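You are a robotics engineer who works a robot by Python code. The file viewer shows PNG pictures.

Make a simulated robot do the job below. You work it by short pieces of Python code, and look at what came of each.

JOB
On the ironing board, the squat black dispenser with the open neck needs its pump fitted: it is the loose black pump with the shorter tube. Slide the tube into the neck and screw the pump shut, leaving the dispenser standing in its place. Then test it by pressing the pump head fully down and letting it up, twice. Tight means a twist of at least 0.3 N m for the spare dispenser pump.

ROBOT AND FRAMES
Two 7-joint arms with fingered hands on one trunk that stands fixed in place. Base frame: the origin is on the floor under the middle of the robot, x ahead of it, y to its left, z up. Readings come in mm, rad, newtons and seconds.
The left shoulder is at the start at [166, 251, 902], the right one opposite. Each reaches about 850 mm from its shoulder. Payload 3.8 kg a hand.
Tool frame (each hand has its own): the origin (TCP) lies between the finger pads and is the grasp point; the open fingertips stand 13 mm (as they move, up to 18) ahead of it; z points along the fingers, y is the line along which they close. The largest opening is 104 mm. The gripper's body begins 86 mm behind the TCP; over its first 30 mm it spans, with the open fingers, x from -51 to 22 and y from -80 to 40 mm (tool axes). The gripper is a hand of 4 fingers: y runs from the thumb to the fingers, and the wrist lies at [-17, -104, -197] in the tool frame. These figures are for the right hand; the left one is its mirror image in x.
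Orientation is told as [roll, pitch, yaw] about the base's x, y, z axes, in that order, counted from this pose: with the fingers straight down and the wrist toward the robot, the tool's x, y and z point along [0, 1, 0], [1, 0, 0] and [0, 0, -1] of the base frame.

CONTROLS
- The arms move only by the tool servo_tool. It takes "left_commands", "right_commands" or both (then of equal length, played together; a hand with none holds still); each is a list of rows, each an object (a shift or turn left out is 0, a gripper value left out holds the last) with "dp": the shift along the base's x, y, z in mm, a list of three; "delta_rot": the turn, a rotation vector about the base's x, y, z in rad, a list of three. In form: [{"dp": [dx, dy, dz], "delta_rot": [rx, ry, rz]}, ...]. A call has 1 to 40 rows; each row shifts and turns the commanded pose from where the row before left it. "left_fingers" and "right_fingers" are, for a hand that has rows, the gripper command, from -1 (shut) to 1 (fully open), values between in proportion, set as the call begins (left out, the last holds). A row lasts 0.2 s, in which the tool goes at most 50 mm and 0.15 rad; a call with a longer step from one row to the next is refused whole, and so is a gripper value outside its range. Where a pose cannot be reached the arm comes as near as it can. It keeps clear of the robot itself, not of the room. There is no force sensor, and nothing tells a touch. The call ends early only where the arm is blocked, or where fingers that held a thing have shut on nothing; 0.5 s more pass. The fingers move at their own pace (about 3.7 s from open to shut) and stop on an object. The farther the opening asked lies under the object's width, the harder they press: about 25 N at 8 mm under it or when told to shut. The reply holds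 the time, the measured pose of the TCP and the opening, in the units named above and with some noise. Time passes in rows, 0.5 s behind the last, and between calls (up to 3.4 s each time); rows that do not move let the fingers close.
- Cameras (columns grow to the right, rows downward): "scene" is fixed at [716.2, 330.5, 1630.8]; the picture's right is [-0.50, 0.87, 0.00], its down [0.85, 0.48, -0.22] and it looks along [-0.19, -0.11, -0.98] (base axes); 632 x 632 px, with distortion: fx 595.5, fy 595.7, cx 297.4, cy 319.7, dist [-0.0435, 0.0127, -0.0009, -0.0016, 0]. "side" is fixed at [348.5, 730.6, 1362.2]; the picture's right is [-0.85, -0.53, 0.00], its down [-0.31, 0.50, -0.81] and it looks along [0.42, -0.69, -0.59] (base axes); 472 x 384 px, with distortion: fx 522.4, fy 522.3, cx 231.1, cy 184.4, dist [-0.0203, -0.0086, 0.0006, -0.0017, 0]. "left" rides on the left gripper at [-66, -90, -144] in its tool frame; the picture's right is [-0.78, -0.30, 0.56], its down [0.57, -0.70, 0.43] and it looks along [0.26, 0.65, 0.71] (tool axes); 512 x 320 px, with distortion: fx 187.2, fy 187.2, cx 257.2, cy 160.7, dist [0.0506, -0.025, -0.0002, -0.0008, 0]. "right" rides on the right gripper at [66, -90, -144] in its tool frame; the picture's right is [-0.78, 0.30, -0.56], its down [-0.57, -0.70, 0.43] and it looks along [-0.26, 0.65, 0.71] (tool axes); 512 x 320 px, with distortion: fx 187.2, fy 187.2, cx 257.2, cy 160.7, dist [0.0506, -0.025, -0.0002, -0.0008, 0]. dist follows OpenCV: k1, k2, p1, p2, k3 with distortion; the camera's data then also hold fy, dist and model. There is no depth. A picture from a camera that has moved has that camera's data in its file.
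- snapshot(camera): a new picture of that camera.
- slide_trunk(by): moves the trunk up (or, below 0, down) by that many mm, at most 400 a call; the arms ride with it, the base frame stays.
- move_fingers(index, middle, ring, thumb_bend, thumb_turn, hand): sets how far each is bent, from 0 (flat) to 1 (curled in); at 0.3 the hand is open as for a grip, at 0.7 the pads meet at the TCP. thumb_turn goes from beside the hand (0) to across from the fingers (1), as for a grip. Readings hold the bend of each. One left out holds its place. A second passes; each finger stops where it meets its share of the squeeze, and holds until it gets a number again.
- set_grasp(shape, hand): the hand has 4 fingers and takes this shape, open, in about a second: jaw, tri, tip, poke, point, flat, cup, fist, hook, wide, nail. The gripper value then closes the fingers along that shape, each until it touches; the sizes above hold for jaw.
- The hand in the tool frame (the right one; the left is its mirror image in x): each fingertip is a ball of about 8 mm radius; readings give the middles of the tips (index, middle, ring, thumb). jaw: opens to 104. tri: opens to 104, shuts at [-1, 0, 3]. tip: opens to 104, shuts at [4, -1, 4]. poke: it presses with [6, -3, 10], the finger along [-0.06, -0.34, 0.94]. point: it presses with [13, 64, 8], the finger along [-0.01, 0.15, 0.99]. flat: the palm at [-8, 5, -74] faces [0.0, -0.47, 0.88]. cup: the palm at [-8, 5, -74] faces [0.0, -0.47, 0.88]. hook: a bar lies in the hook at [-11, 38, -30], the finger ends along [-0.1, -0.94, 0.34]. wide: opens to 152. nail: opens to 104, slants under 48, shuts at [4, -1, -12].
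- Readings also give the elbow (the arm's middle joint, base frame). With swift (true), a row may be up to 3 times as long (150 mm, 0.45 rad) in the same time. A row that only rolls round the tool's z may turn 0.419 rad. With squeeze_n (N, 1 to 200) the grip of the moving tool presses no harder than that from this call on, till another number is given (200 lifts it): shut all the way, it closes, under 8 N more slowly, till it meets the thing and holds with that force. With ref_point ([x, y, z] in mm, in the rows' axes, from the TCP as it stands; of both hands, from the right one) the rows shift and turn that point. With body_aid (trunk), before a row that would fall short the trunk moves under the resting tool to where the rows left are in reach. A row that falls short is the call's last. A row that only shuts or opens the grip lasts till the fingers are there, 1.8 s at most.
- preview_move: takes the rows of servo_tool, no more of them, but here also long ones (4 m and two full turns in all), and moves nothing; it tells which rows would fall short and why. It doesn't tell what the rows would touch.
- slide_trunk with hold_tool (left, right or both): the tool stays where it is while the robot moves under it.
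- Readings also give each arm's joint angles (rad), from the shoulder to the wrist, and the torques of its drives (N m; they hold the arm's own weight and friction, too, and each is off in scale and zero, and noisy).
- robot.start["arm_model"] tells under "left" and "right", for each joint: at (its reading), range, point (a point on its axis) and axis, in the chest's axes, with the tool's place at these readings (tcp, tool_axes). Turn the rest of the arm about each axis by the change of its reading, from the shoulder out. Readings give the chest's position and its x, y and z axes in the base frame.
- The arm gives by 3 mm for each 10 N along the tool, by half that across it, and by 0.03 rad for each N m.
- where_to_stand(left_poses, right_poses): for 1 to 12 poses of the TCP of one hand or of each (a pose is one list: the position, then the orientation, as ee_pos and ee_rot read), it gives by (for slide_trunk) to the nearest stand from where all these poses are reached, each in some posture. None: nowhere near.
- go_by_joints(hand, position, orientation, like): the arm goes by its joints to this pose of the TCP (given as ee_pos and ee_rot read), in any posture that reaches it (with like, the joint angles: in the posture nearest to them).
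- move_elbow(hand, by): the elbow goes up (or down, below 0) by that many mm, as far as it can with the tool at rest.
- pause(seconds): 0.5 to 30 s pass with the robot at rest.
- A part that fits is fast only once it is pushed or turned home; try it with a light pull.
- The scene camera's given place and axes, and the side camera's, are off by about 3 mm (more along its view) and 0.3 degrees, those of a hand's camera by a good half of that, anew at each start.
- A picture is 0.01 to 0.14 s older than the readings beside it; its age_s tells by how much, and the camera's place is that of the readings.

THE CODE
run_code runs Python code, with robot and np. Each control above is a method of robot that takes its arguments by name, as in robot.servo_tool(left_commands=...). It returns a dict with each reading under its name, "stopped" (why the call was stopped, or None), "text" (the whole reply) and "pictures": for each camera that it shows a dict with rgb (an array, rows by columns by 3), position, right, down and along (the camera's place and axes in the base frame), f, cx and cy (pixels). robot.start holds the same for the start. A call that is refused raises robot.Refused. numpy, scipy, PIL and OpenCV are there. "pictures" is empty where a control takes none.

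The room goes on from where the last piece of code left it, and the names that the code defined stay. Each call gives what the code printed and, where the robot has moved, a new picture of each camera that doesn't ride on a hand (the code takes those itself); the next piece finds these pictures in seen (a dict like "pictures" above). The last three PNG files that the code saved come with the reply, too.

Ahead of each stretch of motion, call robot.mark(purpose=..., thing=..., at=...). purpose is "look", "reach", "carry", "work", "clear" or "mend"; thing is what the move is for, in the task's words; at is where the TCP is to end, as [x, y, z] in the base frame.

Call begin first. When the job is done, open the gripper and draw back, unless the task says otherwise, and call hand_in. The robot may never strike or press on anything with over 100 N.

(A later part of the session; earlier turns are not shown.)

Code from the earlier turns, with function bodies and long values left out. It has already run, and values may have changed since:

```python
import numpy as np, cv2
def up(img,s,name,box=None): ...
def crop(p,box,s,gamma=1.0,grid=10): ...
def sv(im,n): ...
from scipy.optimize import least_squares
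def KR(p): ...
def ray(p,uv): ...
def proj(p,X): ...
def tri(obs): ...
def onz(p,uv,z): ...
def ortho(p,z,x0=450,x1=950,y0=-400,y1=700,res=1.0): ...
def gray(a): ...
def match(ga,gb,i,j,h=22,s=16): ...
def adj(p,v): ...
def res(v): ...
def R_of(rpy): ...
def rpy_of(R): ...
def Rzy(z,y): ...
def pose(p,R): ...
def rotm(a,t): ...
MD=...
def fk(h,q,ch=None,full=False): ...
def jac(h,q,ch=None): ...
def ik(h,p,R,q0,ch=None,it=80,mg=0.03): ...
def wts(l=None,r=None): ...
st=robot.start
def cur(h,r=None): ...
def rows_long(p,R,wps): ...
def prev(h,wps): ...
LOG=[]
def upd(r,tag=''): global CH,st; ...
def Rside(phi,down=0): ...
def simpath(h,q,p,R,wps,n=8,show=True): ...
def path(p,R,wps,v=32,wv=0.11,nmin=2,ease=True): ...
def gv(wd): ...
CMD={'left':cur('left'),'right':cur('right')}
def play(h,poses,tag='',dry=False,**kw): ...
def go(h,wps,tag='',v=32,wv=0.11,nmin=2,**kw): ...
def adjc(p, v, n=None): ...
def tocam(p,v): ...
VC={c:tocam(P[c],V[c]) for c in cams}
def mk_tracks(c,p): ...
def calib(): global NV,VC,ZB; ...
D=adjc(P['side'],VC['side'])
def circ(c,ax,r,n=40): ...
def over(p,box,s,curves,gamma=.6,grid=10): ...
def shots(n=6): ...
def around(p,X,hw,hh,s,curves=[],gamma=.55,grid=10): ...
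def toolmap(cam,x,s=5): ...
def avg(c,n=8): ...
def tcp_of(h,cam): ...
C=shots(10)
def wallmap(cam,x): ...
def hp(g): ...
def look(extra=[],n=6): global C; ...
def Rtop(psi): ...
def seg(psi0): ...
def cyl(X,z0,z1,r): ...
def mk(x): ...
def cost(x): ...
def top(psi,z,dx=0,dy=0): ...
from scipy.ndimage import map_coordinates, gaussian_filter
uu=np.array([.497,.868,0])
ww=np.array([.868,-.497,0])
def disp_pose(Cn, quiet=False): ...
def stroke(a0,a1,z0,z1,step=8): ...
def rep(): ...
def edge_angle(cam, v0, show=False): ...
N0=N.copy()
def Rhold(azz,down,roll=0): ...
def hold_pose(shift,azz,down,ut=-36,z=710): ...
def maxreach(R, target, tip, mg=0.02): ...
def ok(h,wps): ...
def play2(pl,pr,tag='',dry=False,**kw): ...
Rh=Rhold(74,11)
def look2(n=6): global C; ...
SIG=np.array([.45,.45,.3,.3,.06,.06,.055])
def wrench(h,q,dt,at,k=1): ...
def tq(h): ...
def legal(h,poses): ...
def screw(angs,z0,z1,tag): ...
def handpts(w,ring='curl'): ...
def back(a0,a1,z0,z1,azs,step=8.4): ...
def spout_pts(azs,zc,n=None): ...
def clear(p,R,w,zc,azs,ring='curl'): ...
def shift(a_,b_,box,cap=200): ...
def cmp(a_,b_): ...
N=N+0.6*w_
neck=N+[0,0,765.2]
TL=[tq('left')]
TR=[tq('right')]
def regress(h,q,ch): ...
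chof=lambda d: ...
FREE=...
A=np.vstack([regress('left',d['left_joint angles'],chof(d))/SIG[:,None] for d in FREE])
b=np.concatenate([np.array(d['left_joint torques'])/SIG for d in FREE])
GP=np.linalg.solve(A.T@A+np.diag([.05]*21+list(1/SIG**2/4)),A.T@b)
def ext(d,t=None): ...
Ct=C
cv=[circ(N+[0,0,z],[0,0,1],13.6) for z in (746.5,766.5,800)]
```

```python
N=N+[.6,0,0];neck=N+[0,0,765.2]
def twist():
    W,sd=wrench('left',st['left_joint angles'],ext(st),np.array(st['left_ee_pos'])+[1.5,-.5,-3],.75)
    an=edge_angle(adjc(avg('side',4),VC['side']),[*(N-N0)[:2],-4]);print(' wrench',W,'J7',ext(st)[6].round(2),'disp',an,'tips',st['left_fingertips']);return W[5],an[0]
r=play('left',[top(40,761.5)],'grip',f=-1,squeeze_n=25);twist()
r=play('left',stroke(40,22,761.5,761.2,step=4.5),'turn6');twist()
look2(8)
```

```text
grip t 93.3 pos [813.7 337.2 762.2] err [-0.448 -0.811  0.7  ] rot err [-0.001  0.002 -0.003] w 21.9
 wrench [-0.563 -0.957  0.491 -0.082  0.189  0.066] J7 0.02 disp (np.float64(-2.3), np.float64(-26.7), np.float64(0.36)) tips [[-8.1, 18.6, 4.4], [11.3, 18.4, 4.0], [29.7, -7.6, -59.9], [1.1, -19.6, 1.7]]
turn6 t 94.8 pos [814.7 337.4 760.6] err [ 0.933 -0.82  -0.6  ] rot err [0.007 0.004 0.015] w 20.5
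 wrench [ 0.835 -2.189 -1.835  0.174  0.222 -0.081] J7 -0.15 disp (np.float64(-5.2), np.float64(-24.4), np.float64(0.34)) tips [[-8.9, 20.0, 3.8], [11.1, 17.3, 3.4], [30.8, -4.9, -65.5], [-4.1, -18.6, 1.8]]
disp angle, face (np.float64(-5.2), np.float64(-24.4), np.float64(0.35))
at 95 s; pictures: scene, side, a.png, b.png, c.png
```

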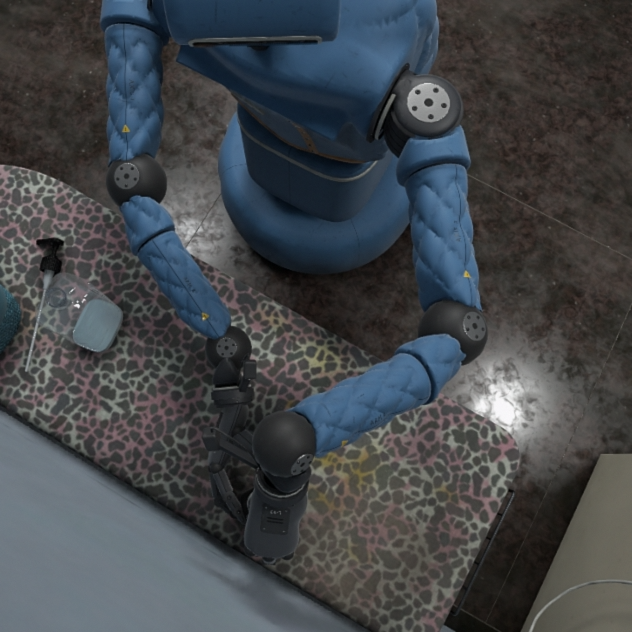

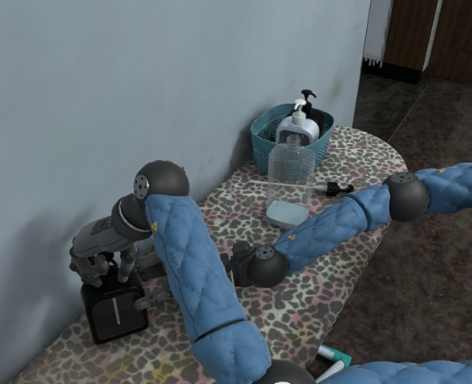

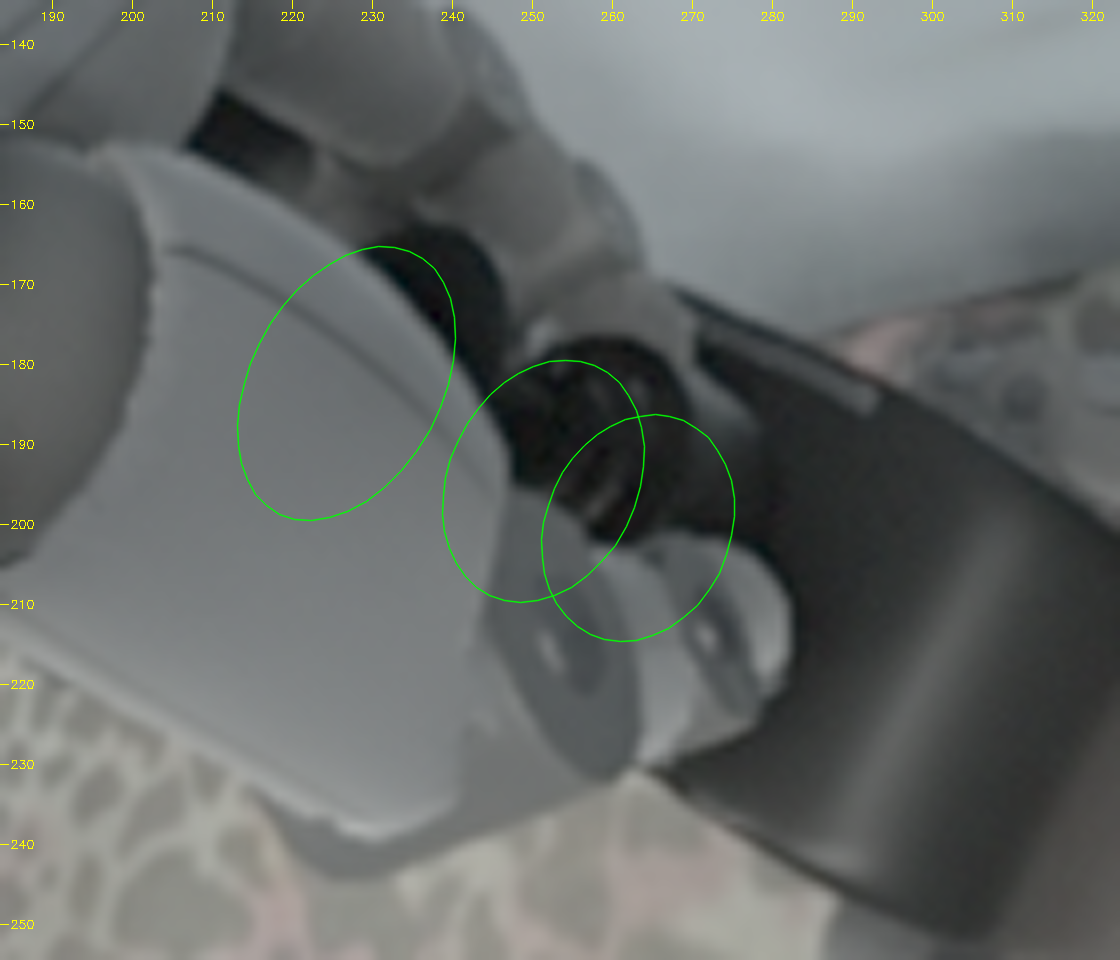

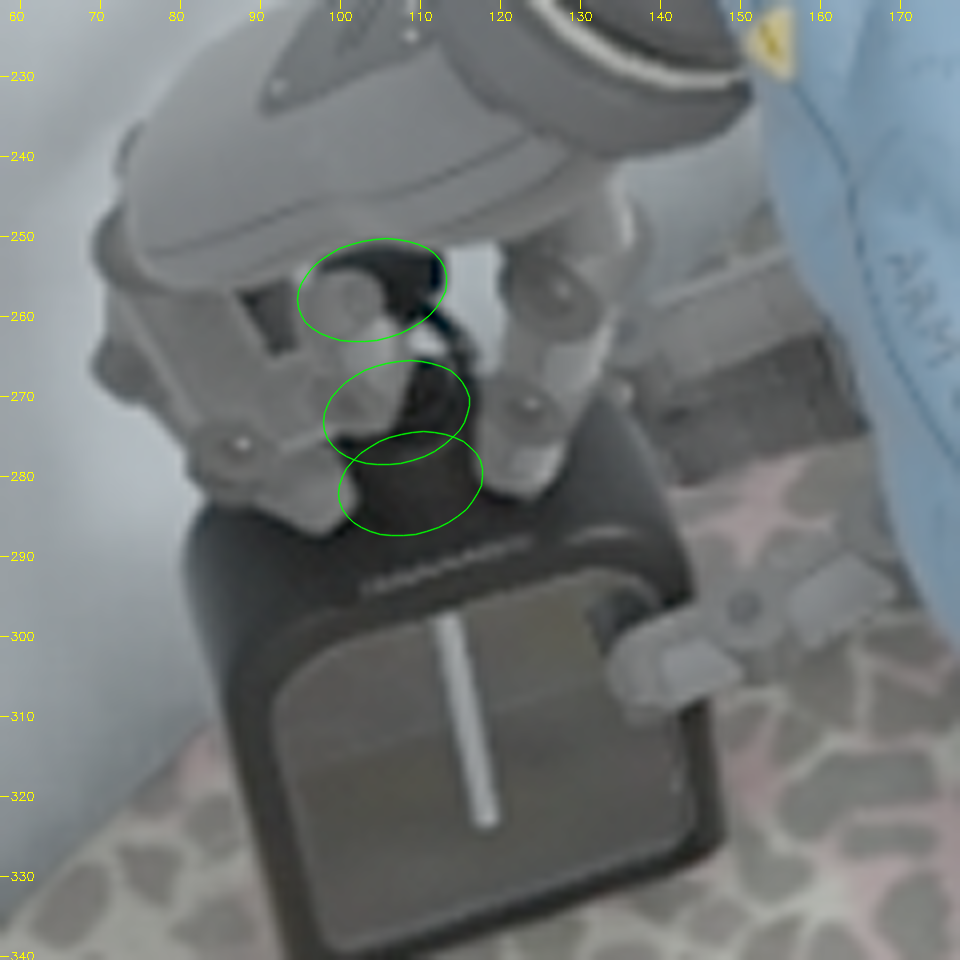

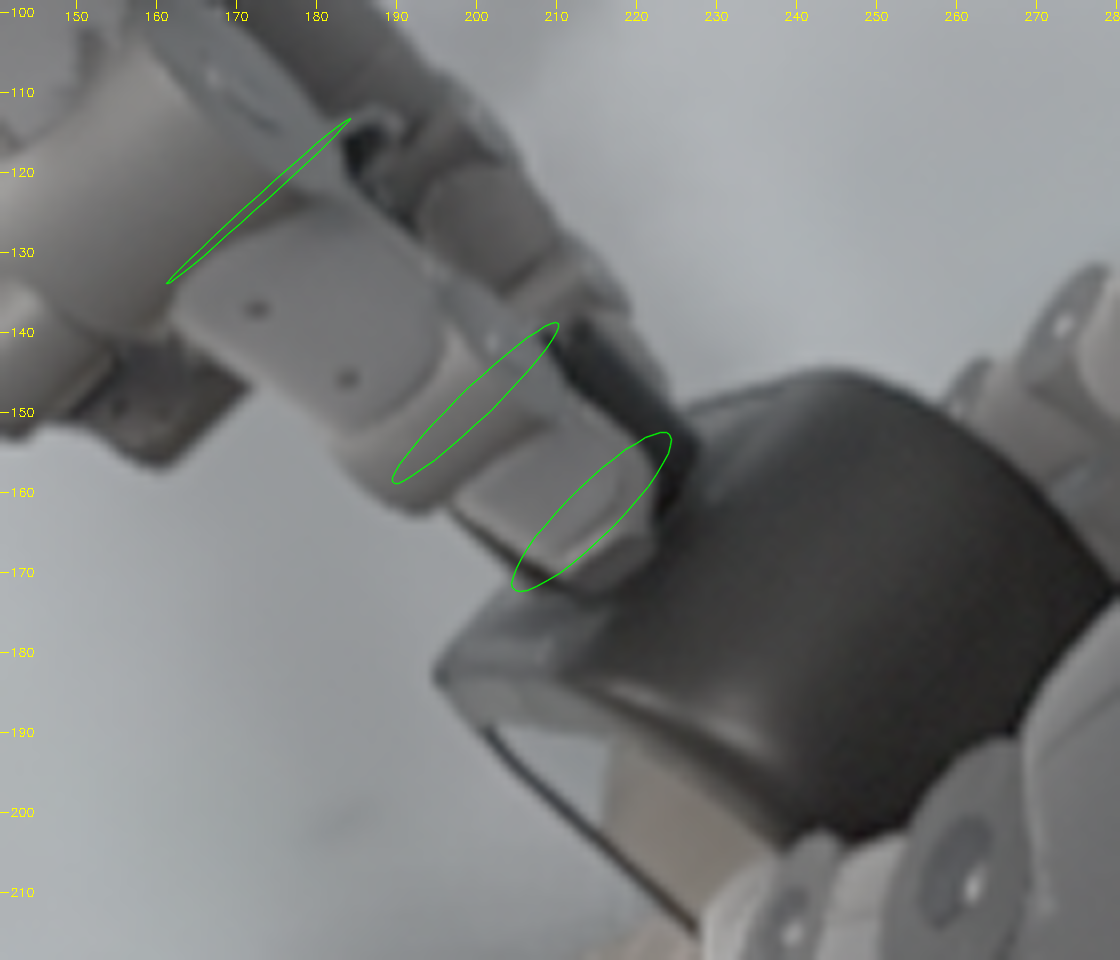

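```python
r=play('left',stroke(22,10,761.2,761.0,step=4),'turn6');twist()
look2(8)
```

```text
turn6 t 96.0 pos [813.4 338.3 762.3] err [-0.157 -0.121  1.3  ] rot err [ 0.003 -0.006  0.014] w 21.0
 wrench [-3.862 -1.072 -0.667 -0.186 -0.175 -0.605] J7 -0.4 disp (np.float64(-10.2), np.float64(-23.3), np.float64(0.35)) tips [[-8.8, 20.8, 3.8], [11.1, 17.3, 3.4], [30.8, -4.9, -65.5], [-4.1, -18.6, 1.8]]
disp angle, face (np.float64(-10.2), np.float64(-23.4), np.float64(0.35))
at 96 s; pictures: scene, side, a.png, b.png, c.png
```

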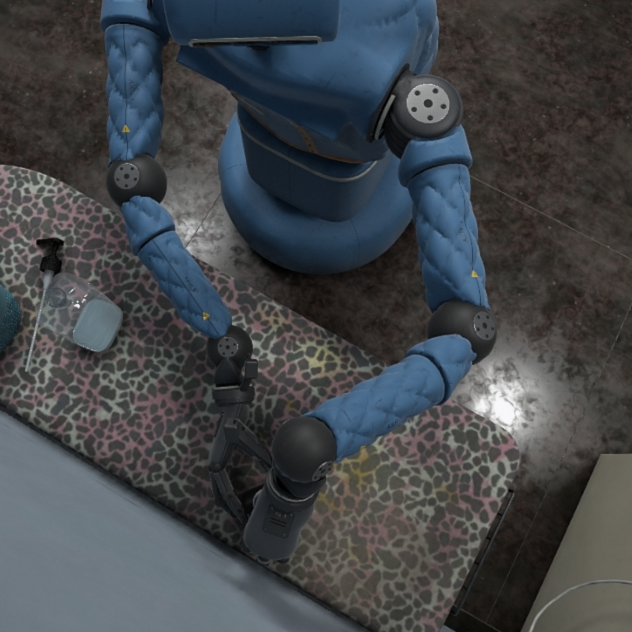

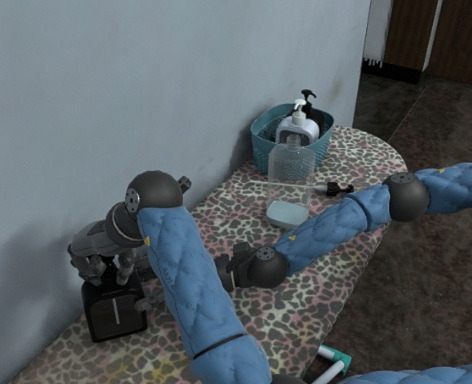

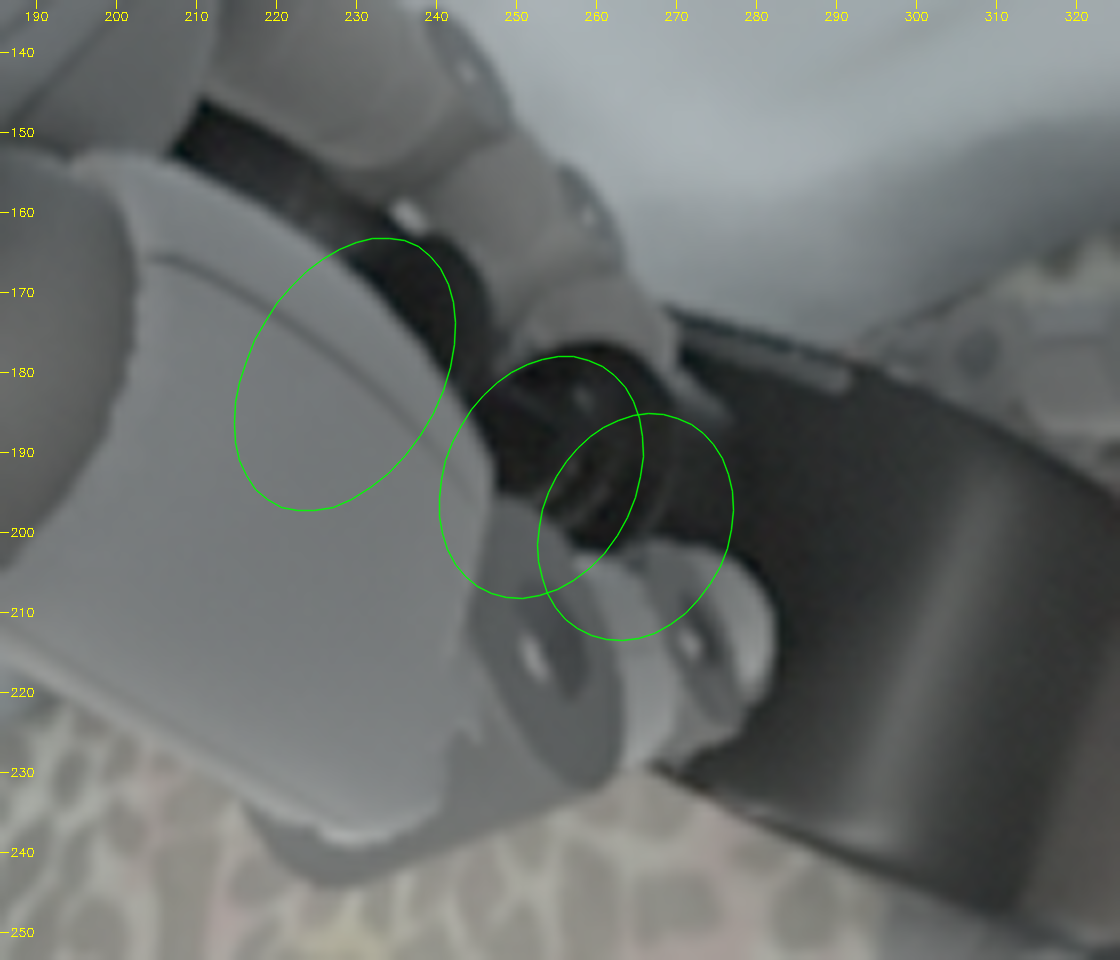

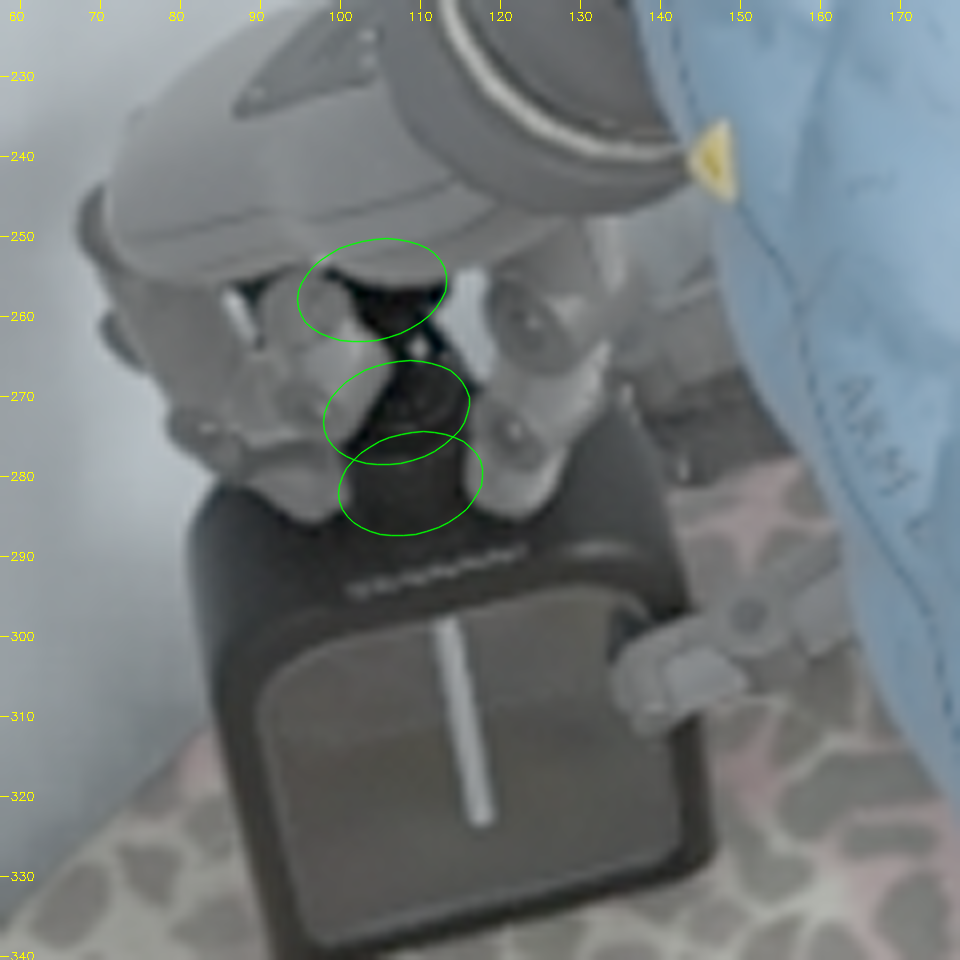

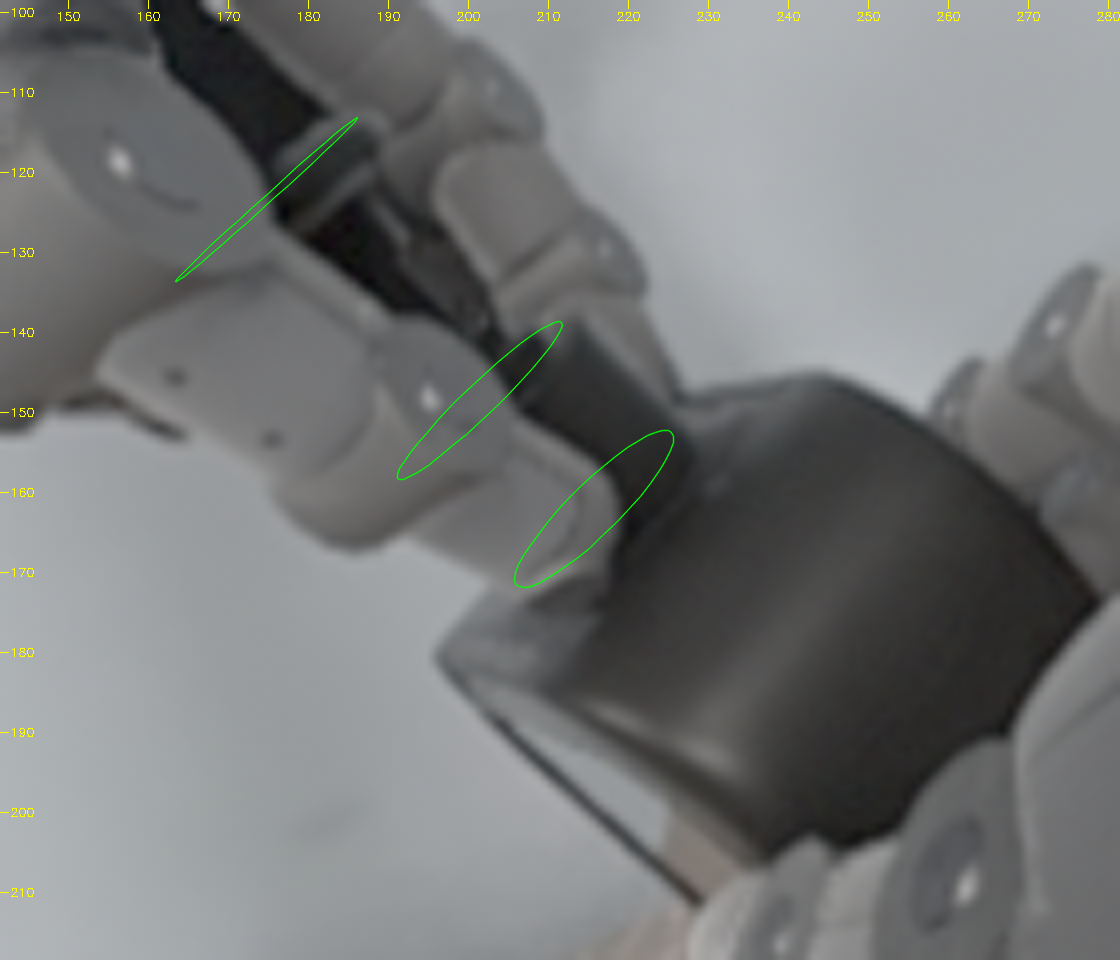

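```python
r=play('left',stroke(10,26,761.0,761.5,step=6),'ease');twist()
pr0,Rr0=CMD['right'];pback=pr0-45*uu+3*ww+[0,0,5]
robot.mark(purpose='clear',thing='squat black dispenser (right hand lets go)',at=[float(v) for v in pback])
r=upd(robot.move_fingers(index=.3,middle=.3,ring=.3,thumb_bend=.45,hand='right'),'unpinch');print(r['right_fingertips']);twist()
r=go('right',[(pback,Rh)],'r-back',v=15)
look2(8)
sv(over(C['side'],(90,240,135,295),14,[spout_pts(a_,757,N+[0,-1,0]) for a_ in (150,170,190)],.5),'a.png')
```

```text
ease t 97.0 pos [813.3 336.9 762.9] err [-0.546 -1.264  1.4  ] rot err [ 0.004 -0.004  0.002] w 21.4
 wrench [-2.499 -0.577  1.482  0.111  0.272 -0.096] J7 -0.25 disp (np.float64(-9.4), np.float64(-25.7), np.float64(0.32)) tips [[-8.9, 18.6, 3.4], [11.1, 19.0, 3.8], [30.8, -4.9, -65.5], [3.4, -19.1, 2.0]]
[[11.4, 54.1, 4.4], [-11.7, 60.3, 4.4], [-35.2, 60.8, 1.1], [2.8, -42.2, 2.3]]
 wrench [ 0.175 -0.022  0.718 -0.003  0.031  0.003] J7 0.01 disp (np.float64(-11.7), np.float64(-27.7), np.float64(0.32)) tips [[-8.4, 17.4, 3.8], [10.7, 17.8, 3.7], [30.8, -4.9, -65.5], [2.0, -19.7, 2.0]]
r-back t 100.5 pos [763.1 274.4 716.2] err [-1.32  -4.846  2.991] rot err [ 0.012  0.011 -0.006] w 81.3
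disp angle, face (np.float64(-9.6), np.float64(-26.9), np.float64(0.29))
at 100 s; pictures: scene, side, b.png, c.png, a.png
```

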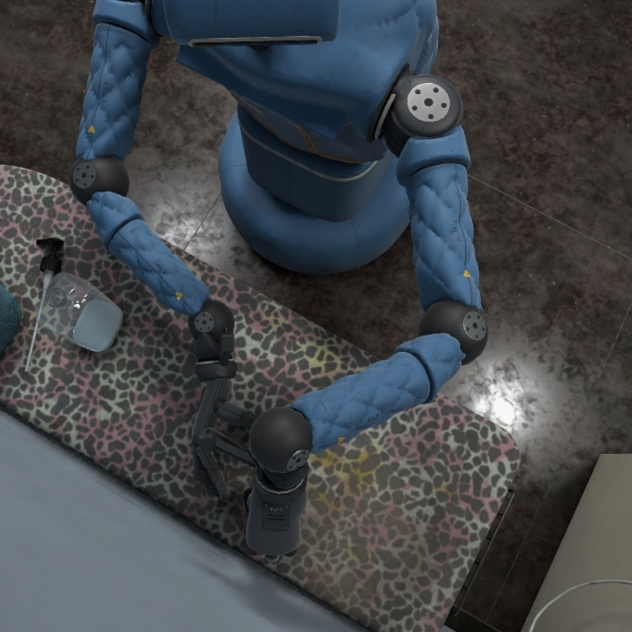

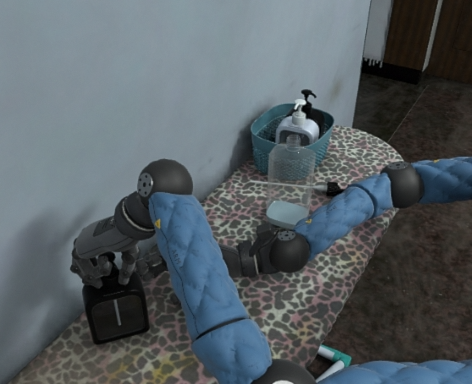

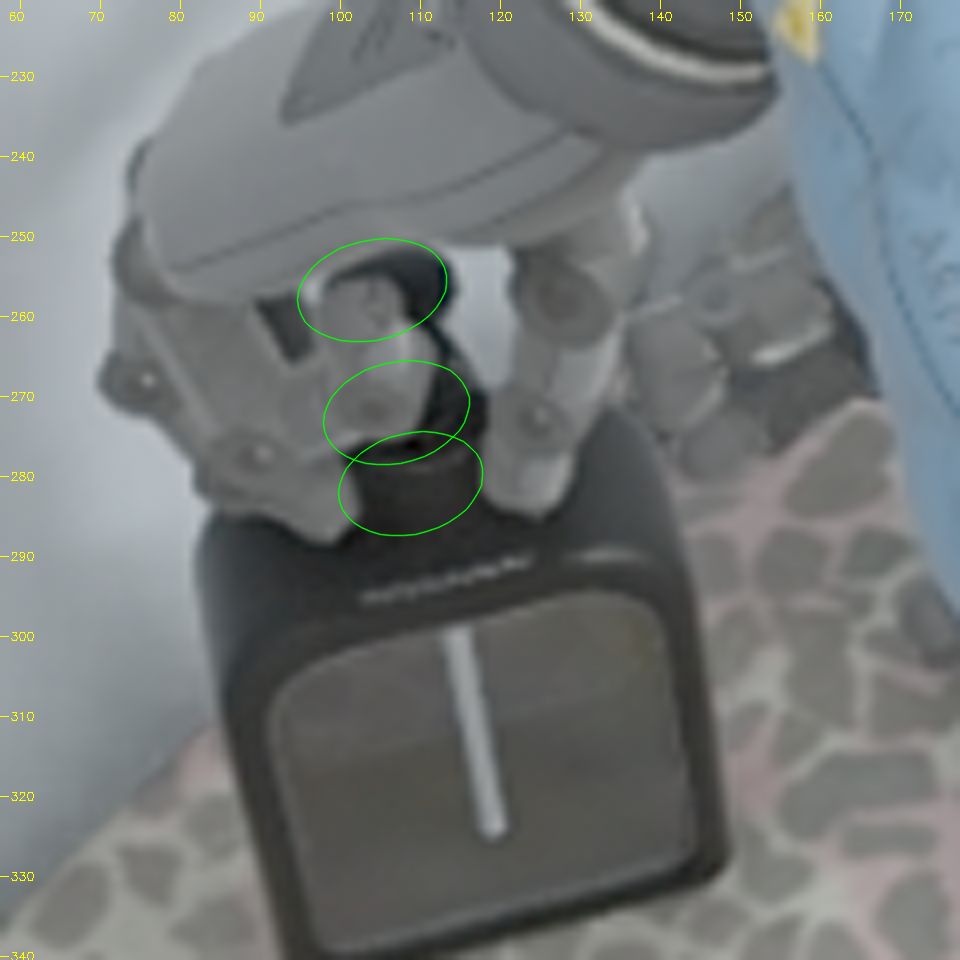

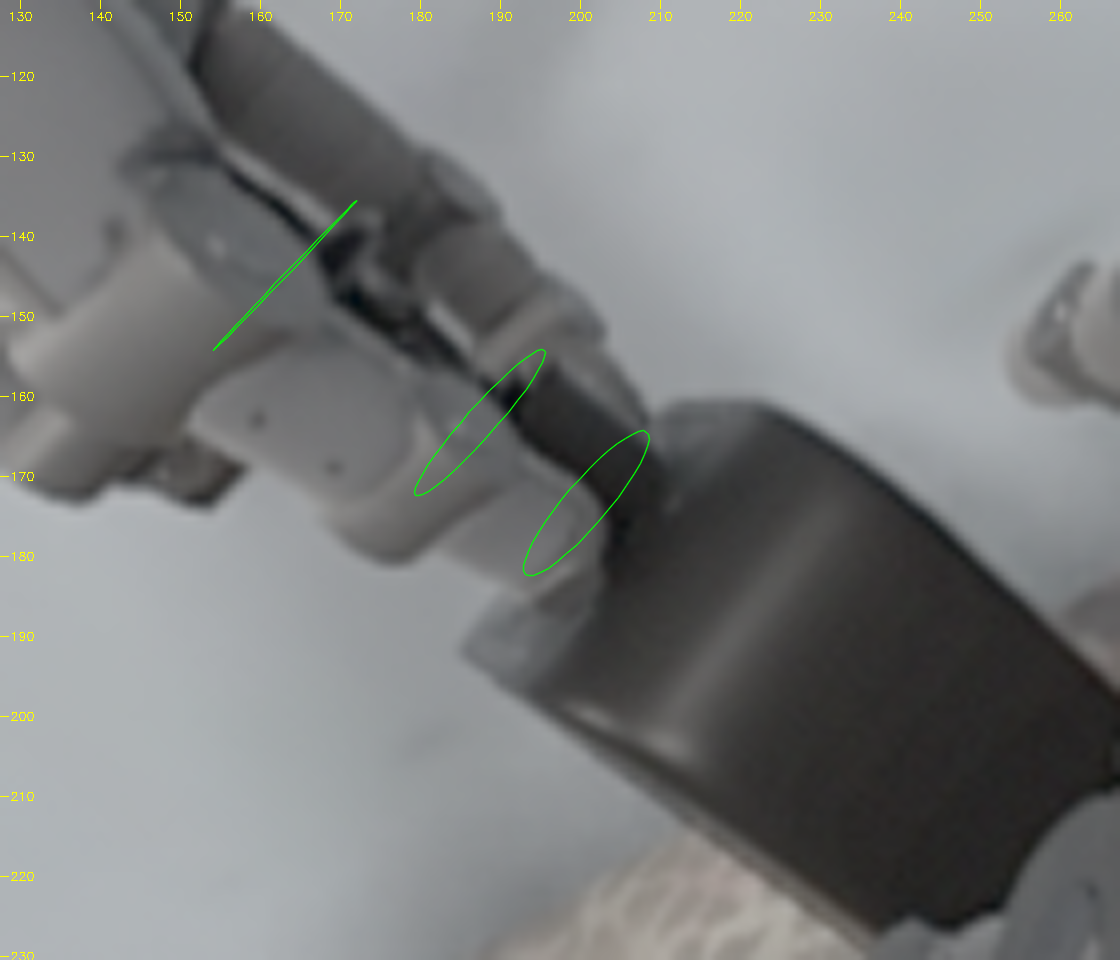

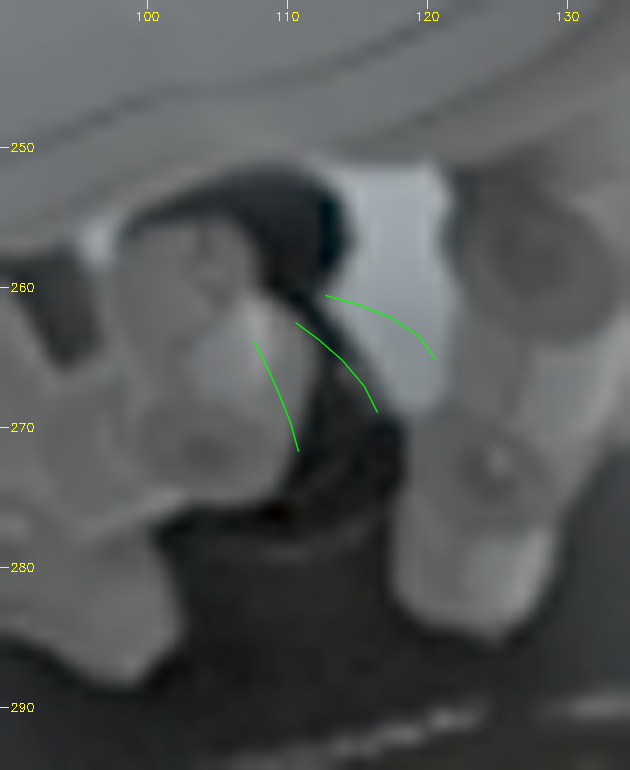

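```python
def disp_pose(Cn,v0):
    U,Z=np.meshgrid(np.arange(-47,47.1,1.),np.arange(640,700,1.));m=(U>34)|((U<-34)&(U>-42))|((Z<653)&(U>-42))
    X=U[m][:,None]*uu-23.5*ww+np.outer(Z[m],[0,0,1])
    def smp(cam,X,g):
        uv=proj(cam,X);v=map_coordinates(g,[uv[:,1],uv[:,0]],order=1);return (v-v.mean())/v.std()
    v=np.array(v0,float)
    for sg in (2.5,1,.5):
        f=lambda c:gaussian_filter(np.log(np.minimum(c['f32'].mean(2),60)+8),sg);t=smp(D,N0+X,f(D));g=f(Cn['side'])
        so=least_squares(lambda v:smp(Cn['side'],N0+[v[0],v[1],0]+X@rotm([0,0,1],np.radians(v[2])).T,g)-t,v);v=so.x
    print('dispenser dx dy dyaw',v,'fit',round(np.std(so.fun),2));return v
v=disp_pose(C,[-15,-10,-10]);print(st['left_ee_pos'])
assert np.hypot(*v[:2])<25
pc,Rc=CMD['left'];d=np.array([-v[0],-v[1],0])*.5+(N0-N-[-1.3,-.5,0])*.5;print(d)
robot.mark(purpose='carry',thing='squat black dispenser, back to its exact place',at=[float(x) for x in pc+d])
r=go('left',[(pc+d,Rtop(26+10.3))],'slide back',v=5);twist
N=N0.copy();neck=N+[0,0,765.2]
look2(8);v=disp_pose(C,[0,0,0])
```

```text
dispenser dx dy dyaw [-17.395 -12.174 -10.05 ] fit 0.27
[811.8, 337.2, 762.3]
[15.539 12.328  0.   ]
slide back t 101.9 pos [827.5 351.5 760.9] err [-1.884  1.009 -0.6  ] rot err [0.003 0.005 0.003] w 21.0
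disp angle, face (np.float64(0.9), np.float64(-24.5), np.float64(0.28))
dispenser dx dy dyaw [-1.504  0.058  0.231] fit 0.19
at 102 s; pictures: scene, side, a.png, b.png, c.png
```

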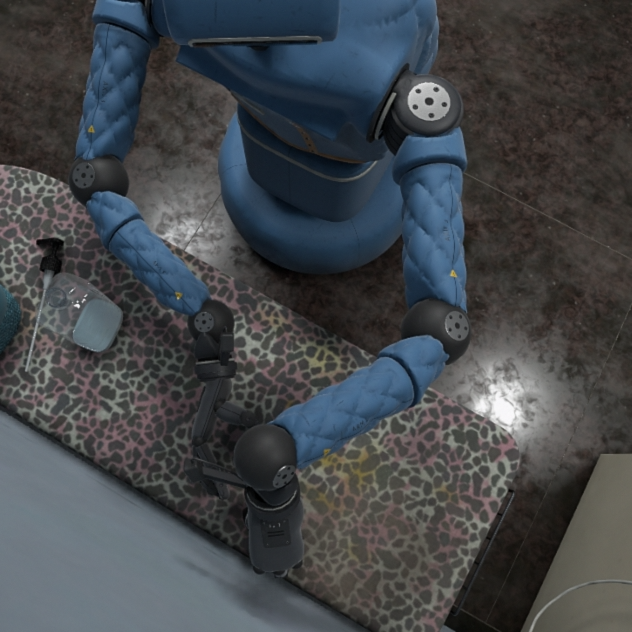

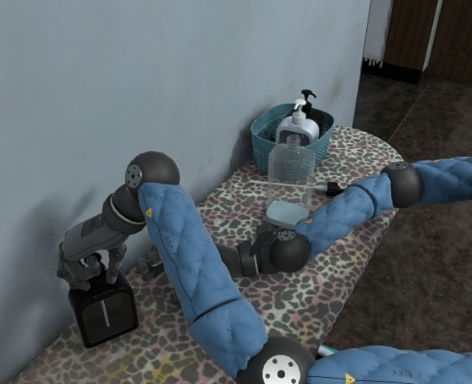

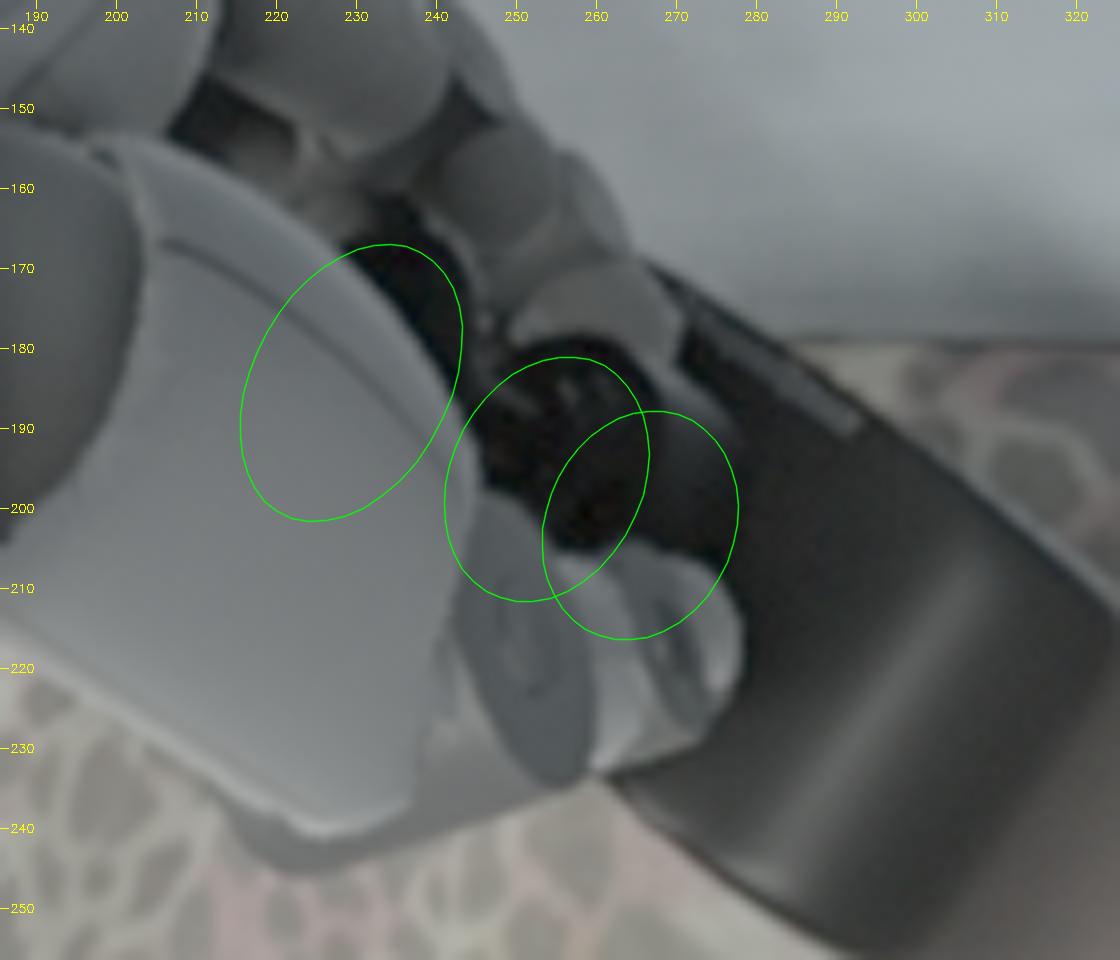

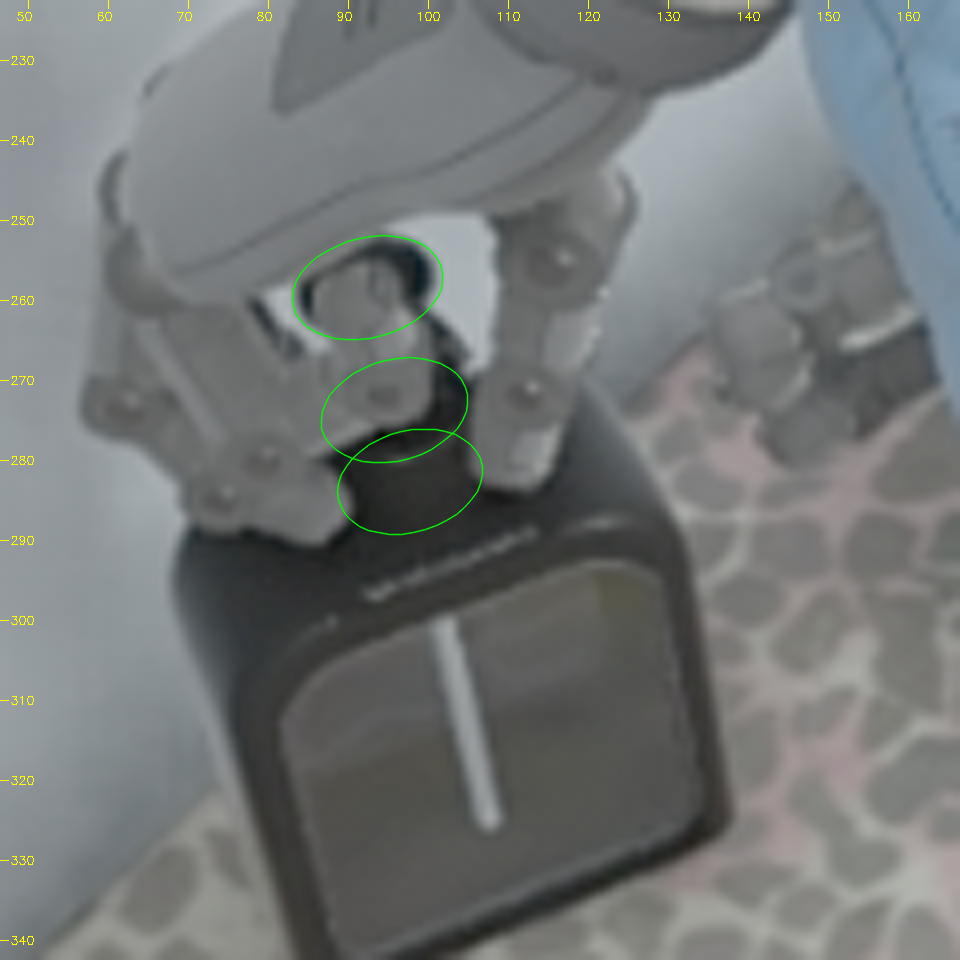

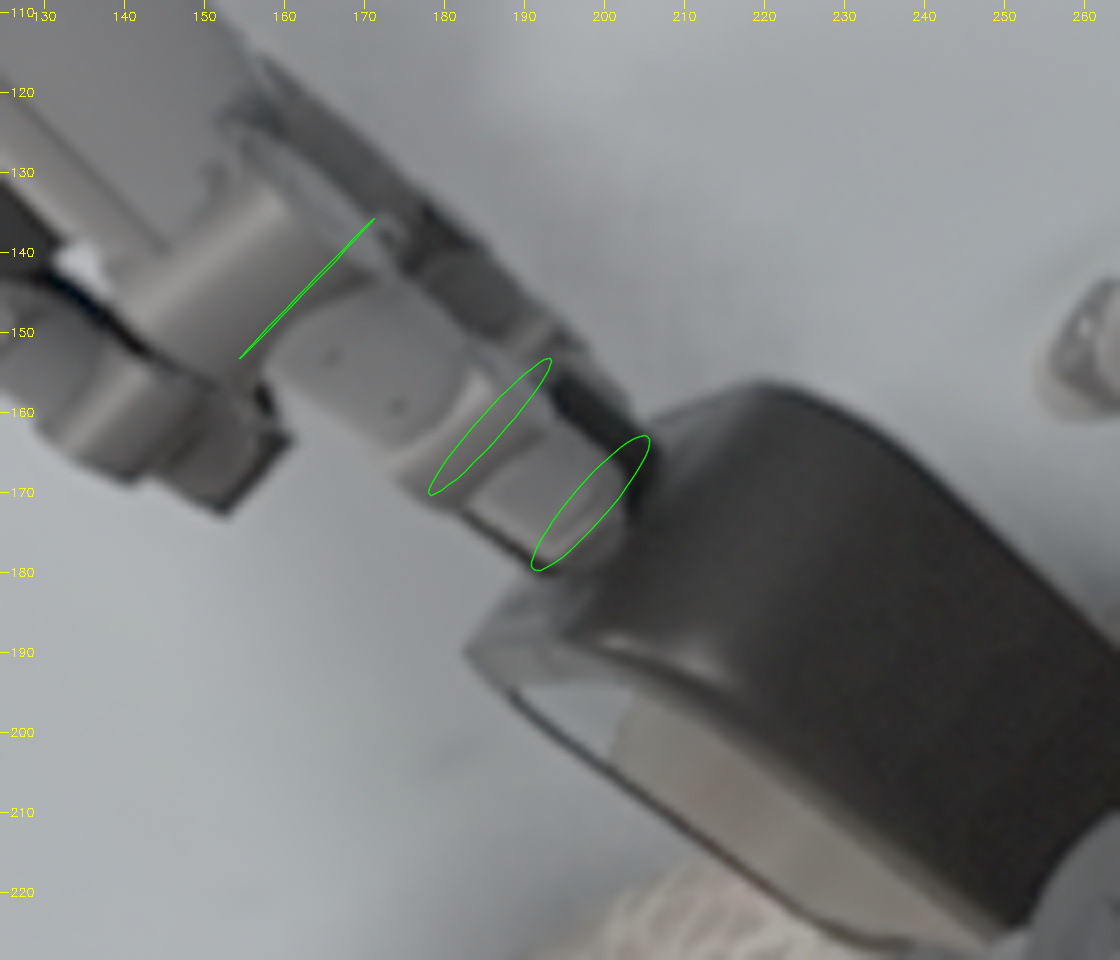

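```python
N=N0+[-1.0,0,0];neck=N+[0,0,765.2]
fdir=np.array([.06,-.34,.94]);fdir/=np.linalg.norm(fdir);TIP=np.array([-6,-3,10.])
def Rpoke(psi):
    R=Rtop(psi);a_=R@fdir;b_=np.array([0,0,-1.]);c_=np.cross(a_,b_);return rotm(c_/np.linalg.norm(c_),np.arccos(a_@b_))@R
Rp=Rpoke(25)
def poke(z,n=None): return ((N if n is None else n)+[0,0,z]-Rp@TIP,Rp)
pc,Rc=CMD['left']
ps=path(pc,Rc,[(N+[0,0,800],Rc),(N+[0,0,825],R_of(np.radians([0,-5,33]))),poke(832)],v=18,wv=.1)
cl=np.array([clear(p_,R_,58,756.5,177) for p_,R_ in ps]);print(cl.min(0));t=play('left',ps+[poke(775)],dry=True);print(t)
assert cl.min()>3.5 and t.startswith('every')
robot.mark(purpose='reach',thing='pump head',at=[float(x) for x in poke(803)[0]])
r=play('left',[CMD['left']],'open',f=gv(58))
r=play('left',ps,'rise',squeeze_n=200)
r=upd(robot.set_grasp(shape='poke',hand='left'),'poke');print(r['left_bend'],r['left_fingertips'],r['left_width'],ext(st))
C=shots(8);Cup=C;disp_pose(C,[0,0,0])
p,R=cur('left');cv=[circ(N+[0,0,z],[0,0,1],13.6) for z in (746.5,766.5,800)]+[p+R@TIP]
def view3(cv):
    sv(around(C['left'],N+[0,0,795],55,50,9,cv,.5),'a.png');sv(around(C['side'],N+[0,0,785],45,45,10,cv,.5),'b.png');sv(around(C['right'],N+[0,0,790],50,45,10,cv,.5),'c.png')
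view3(cv)
```

```text
[13.3  6.7 12.3 10.2 10.1]
every row is in reach
left fingertips at the last pose, as now bent (base frame): [[842.0, 357.0, 788.0], [834.0, 374.0, 787.0], [784.0, 376.0, 843.0], [805.0, 350.0, 777.0]]
open t 103.5 pos [827.3 351.3 761.1] err [-2.084  0.809 -0.4  ] rot err [0.005 0.004 0.002] w 57.3
rise t 105.7 pos [821.2 357.5 844.2] err [-1.54   0.416  2.154] rot err [ 0.001 -0.002 -0.002] w 57.4
[0.73, 0.91, 0.91, 1.0, 0.85] [[-5.7, -5.1, -0.2], [11.4, -3.0, -43.5], [30.5, -6.8, -47.9], [-18.2, 3.6, -33.0]] 0.0 [ 0.171  0.232 -0.031 -0.182  0.131 -0.093 -0.034]
dispenser dx dy dyaw [-1.978  0.042  0.514] fit 0.19
at 107 s; pictures: scene, side, a.png, b.png, c.png
```

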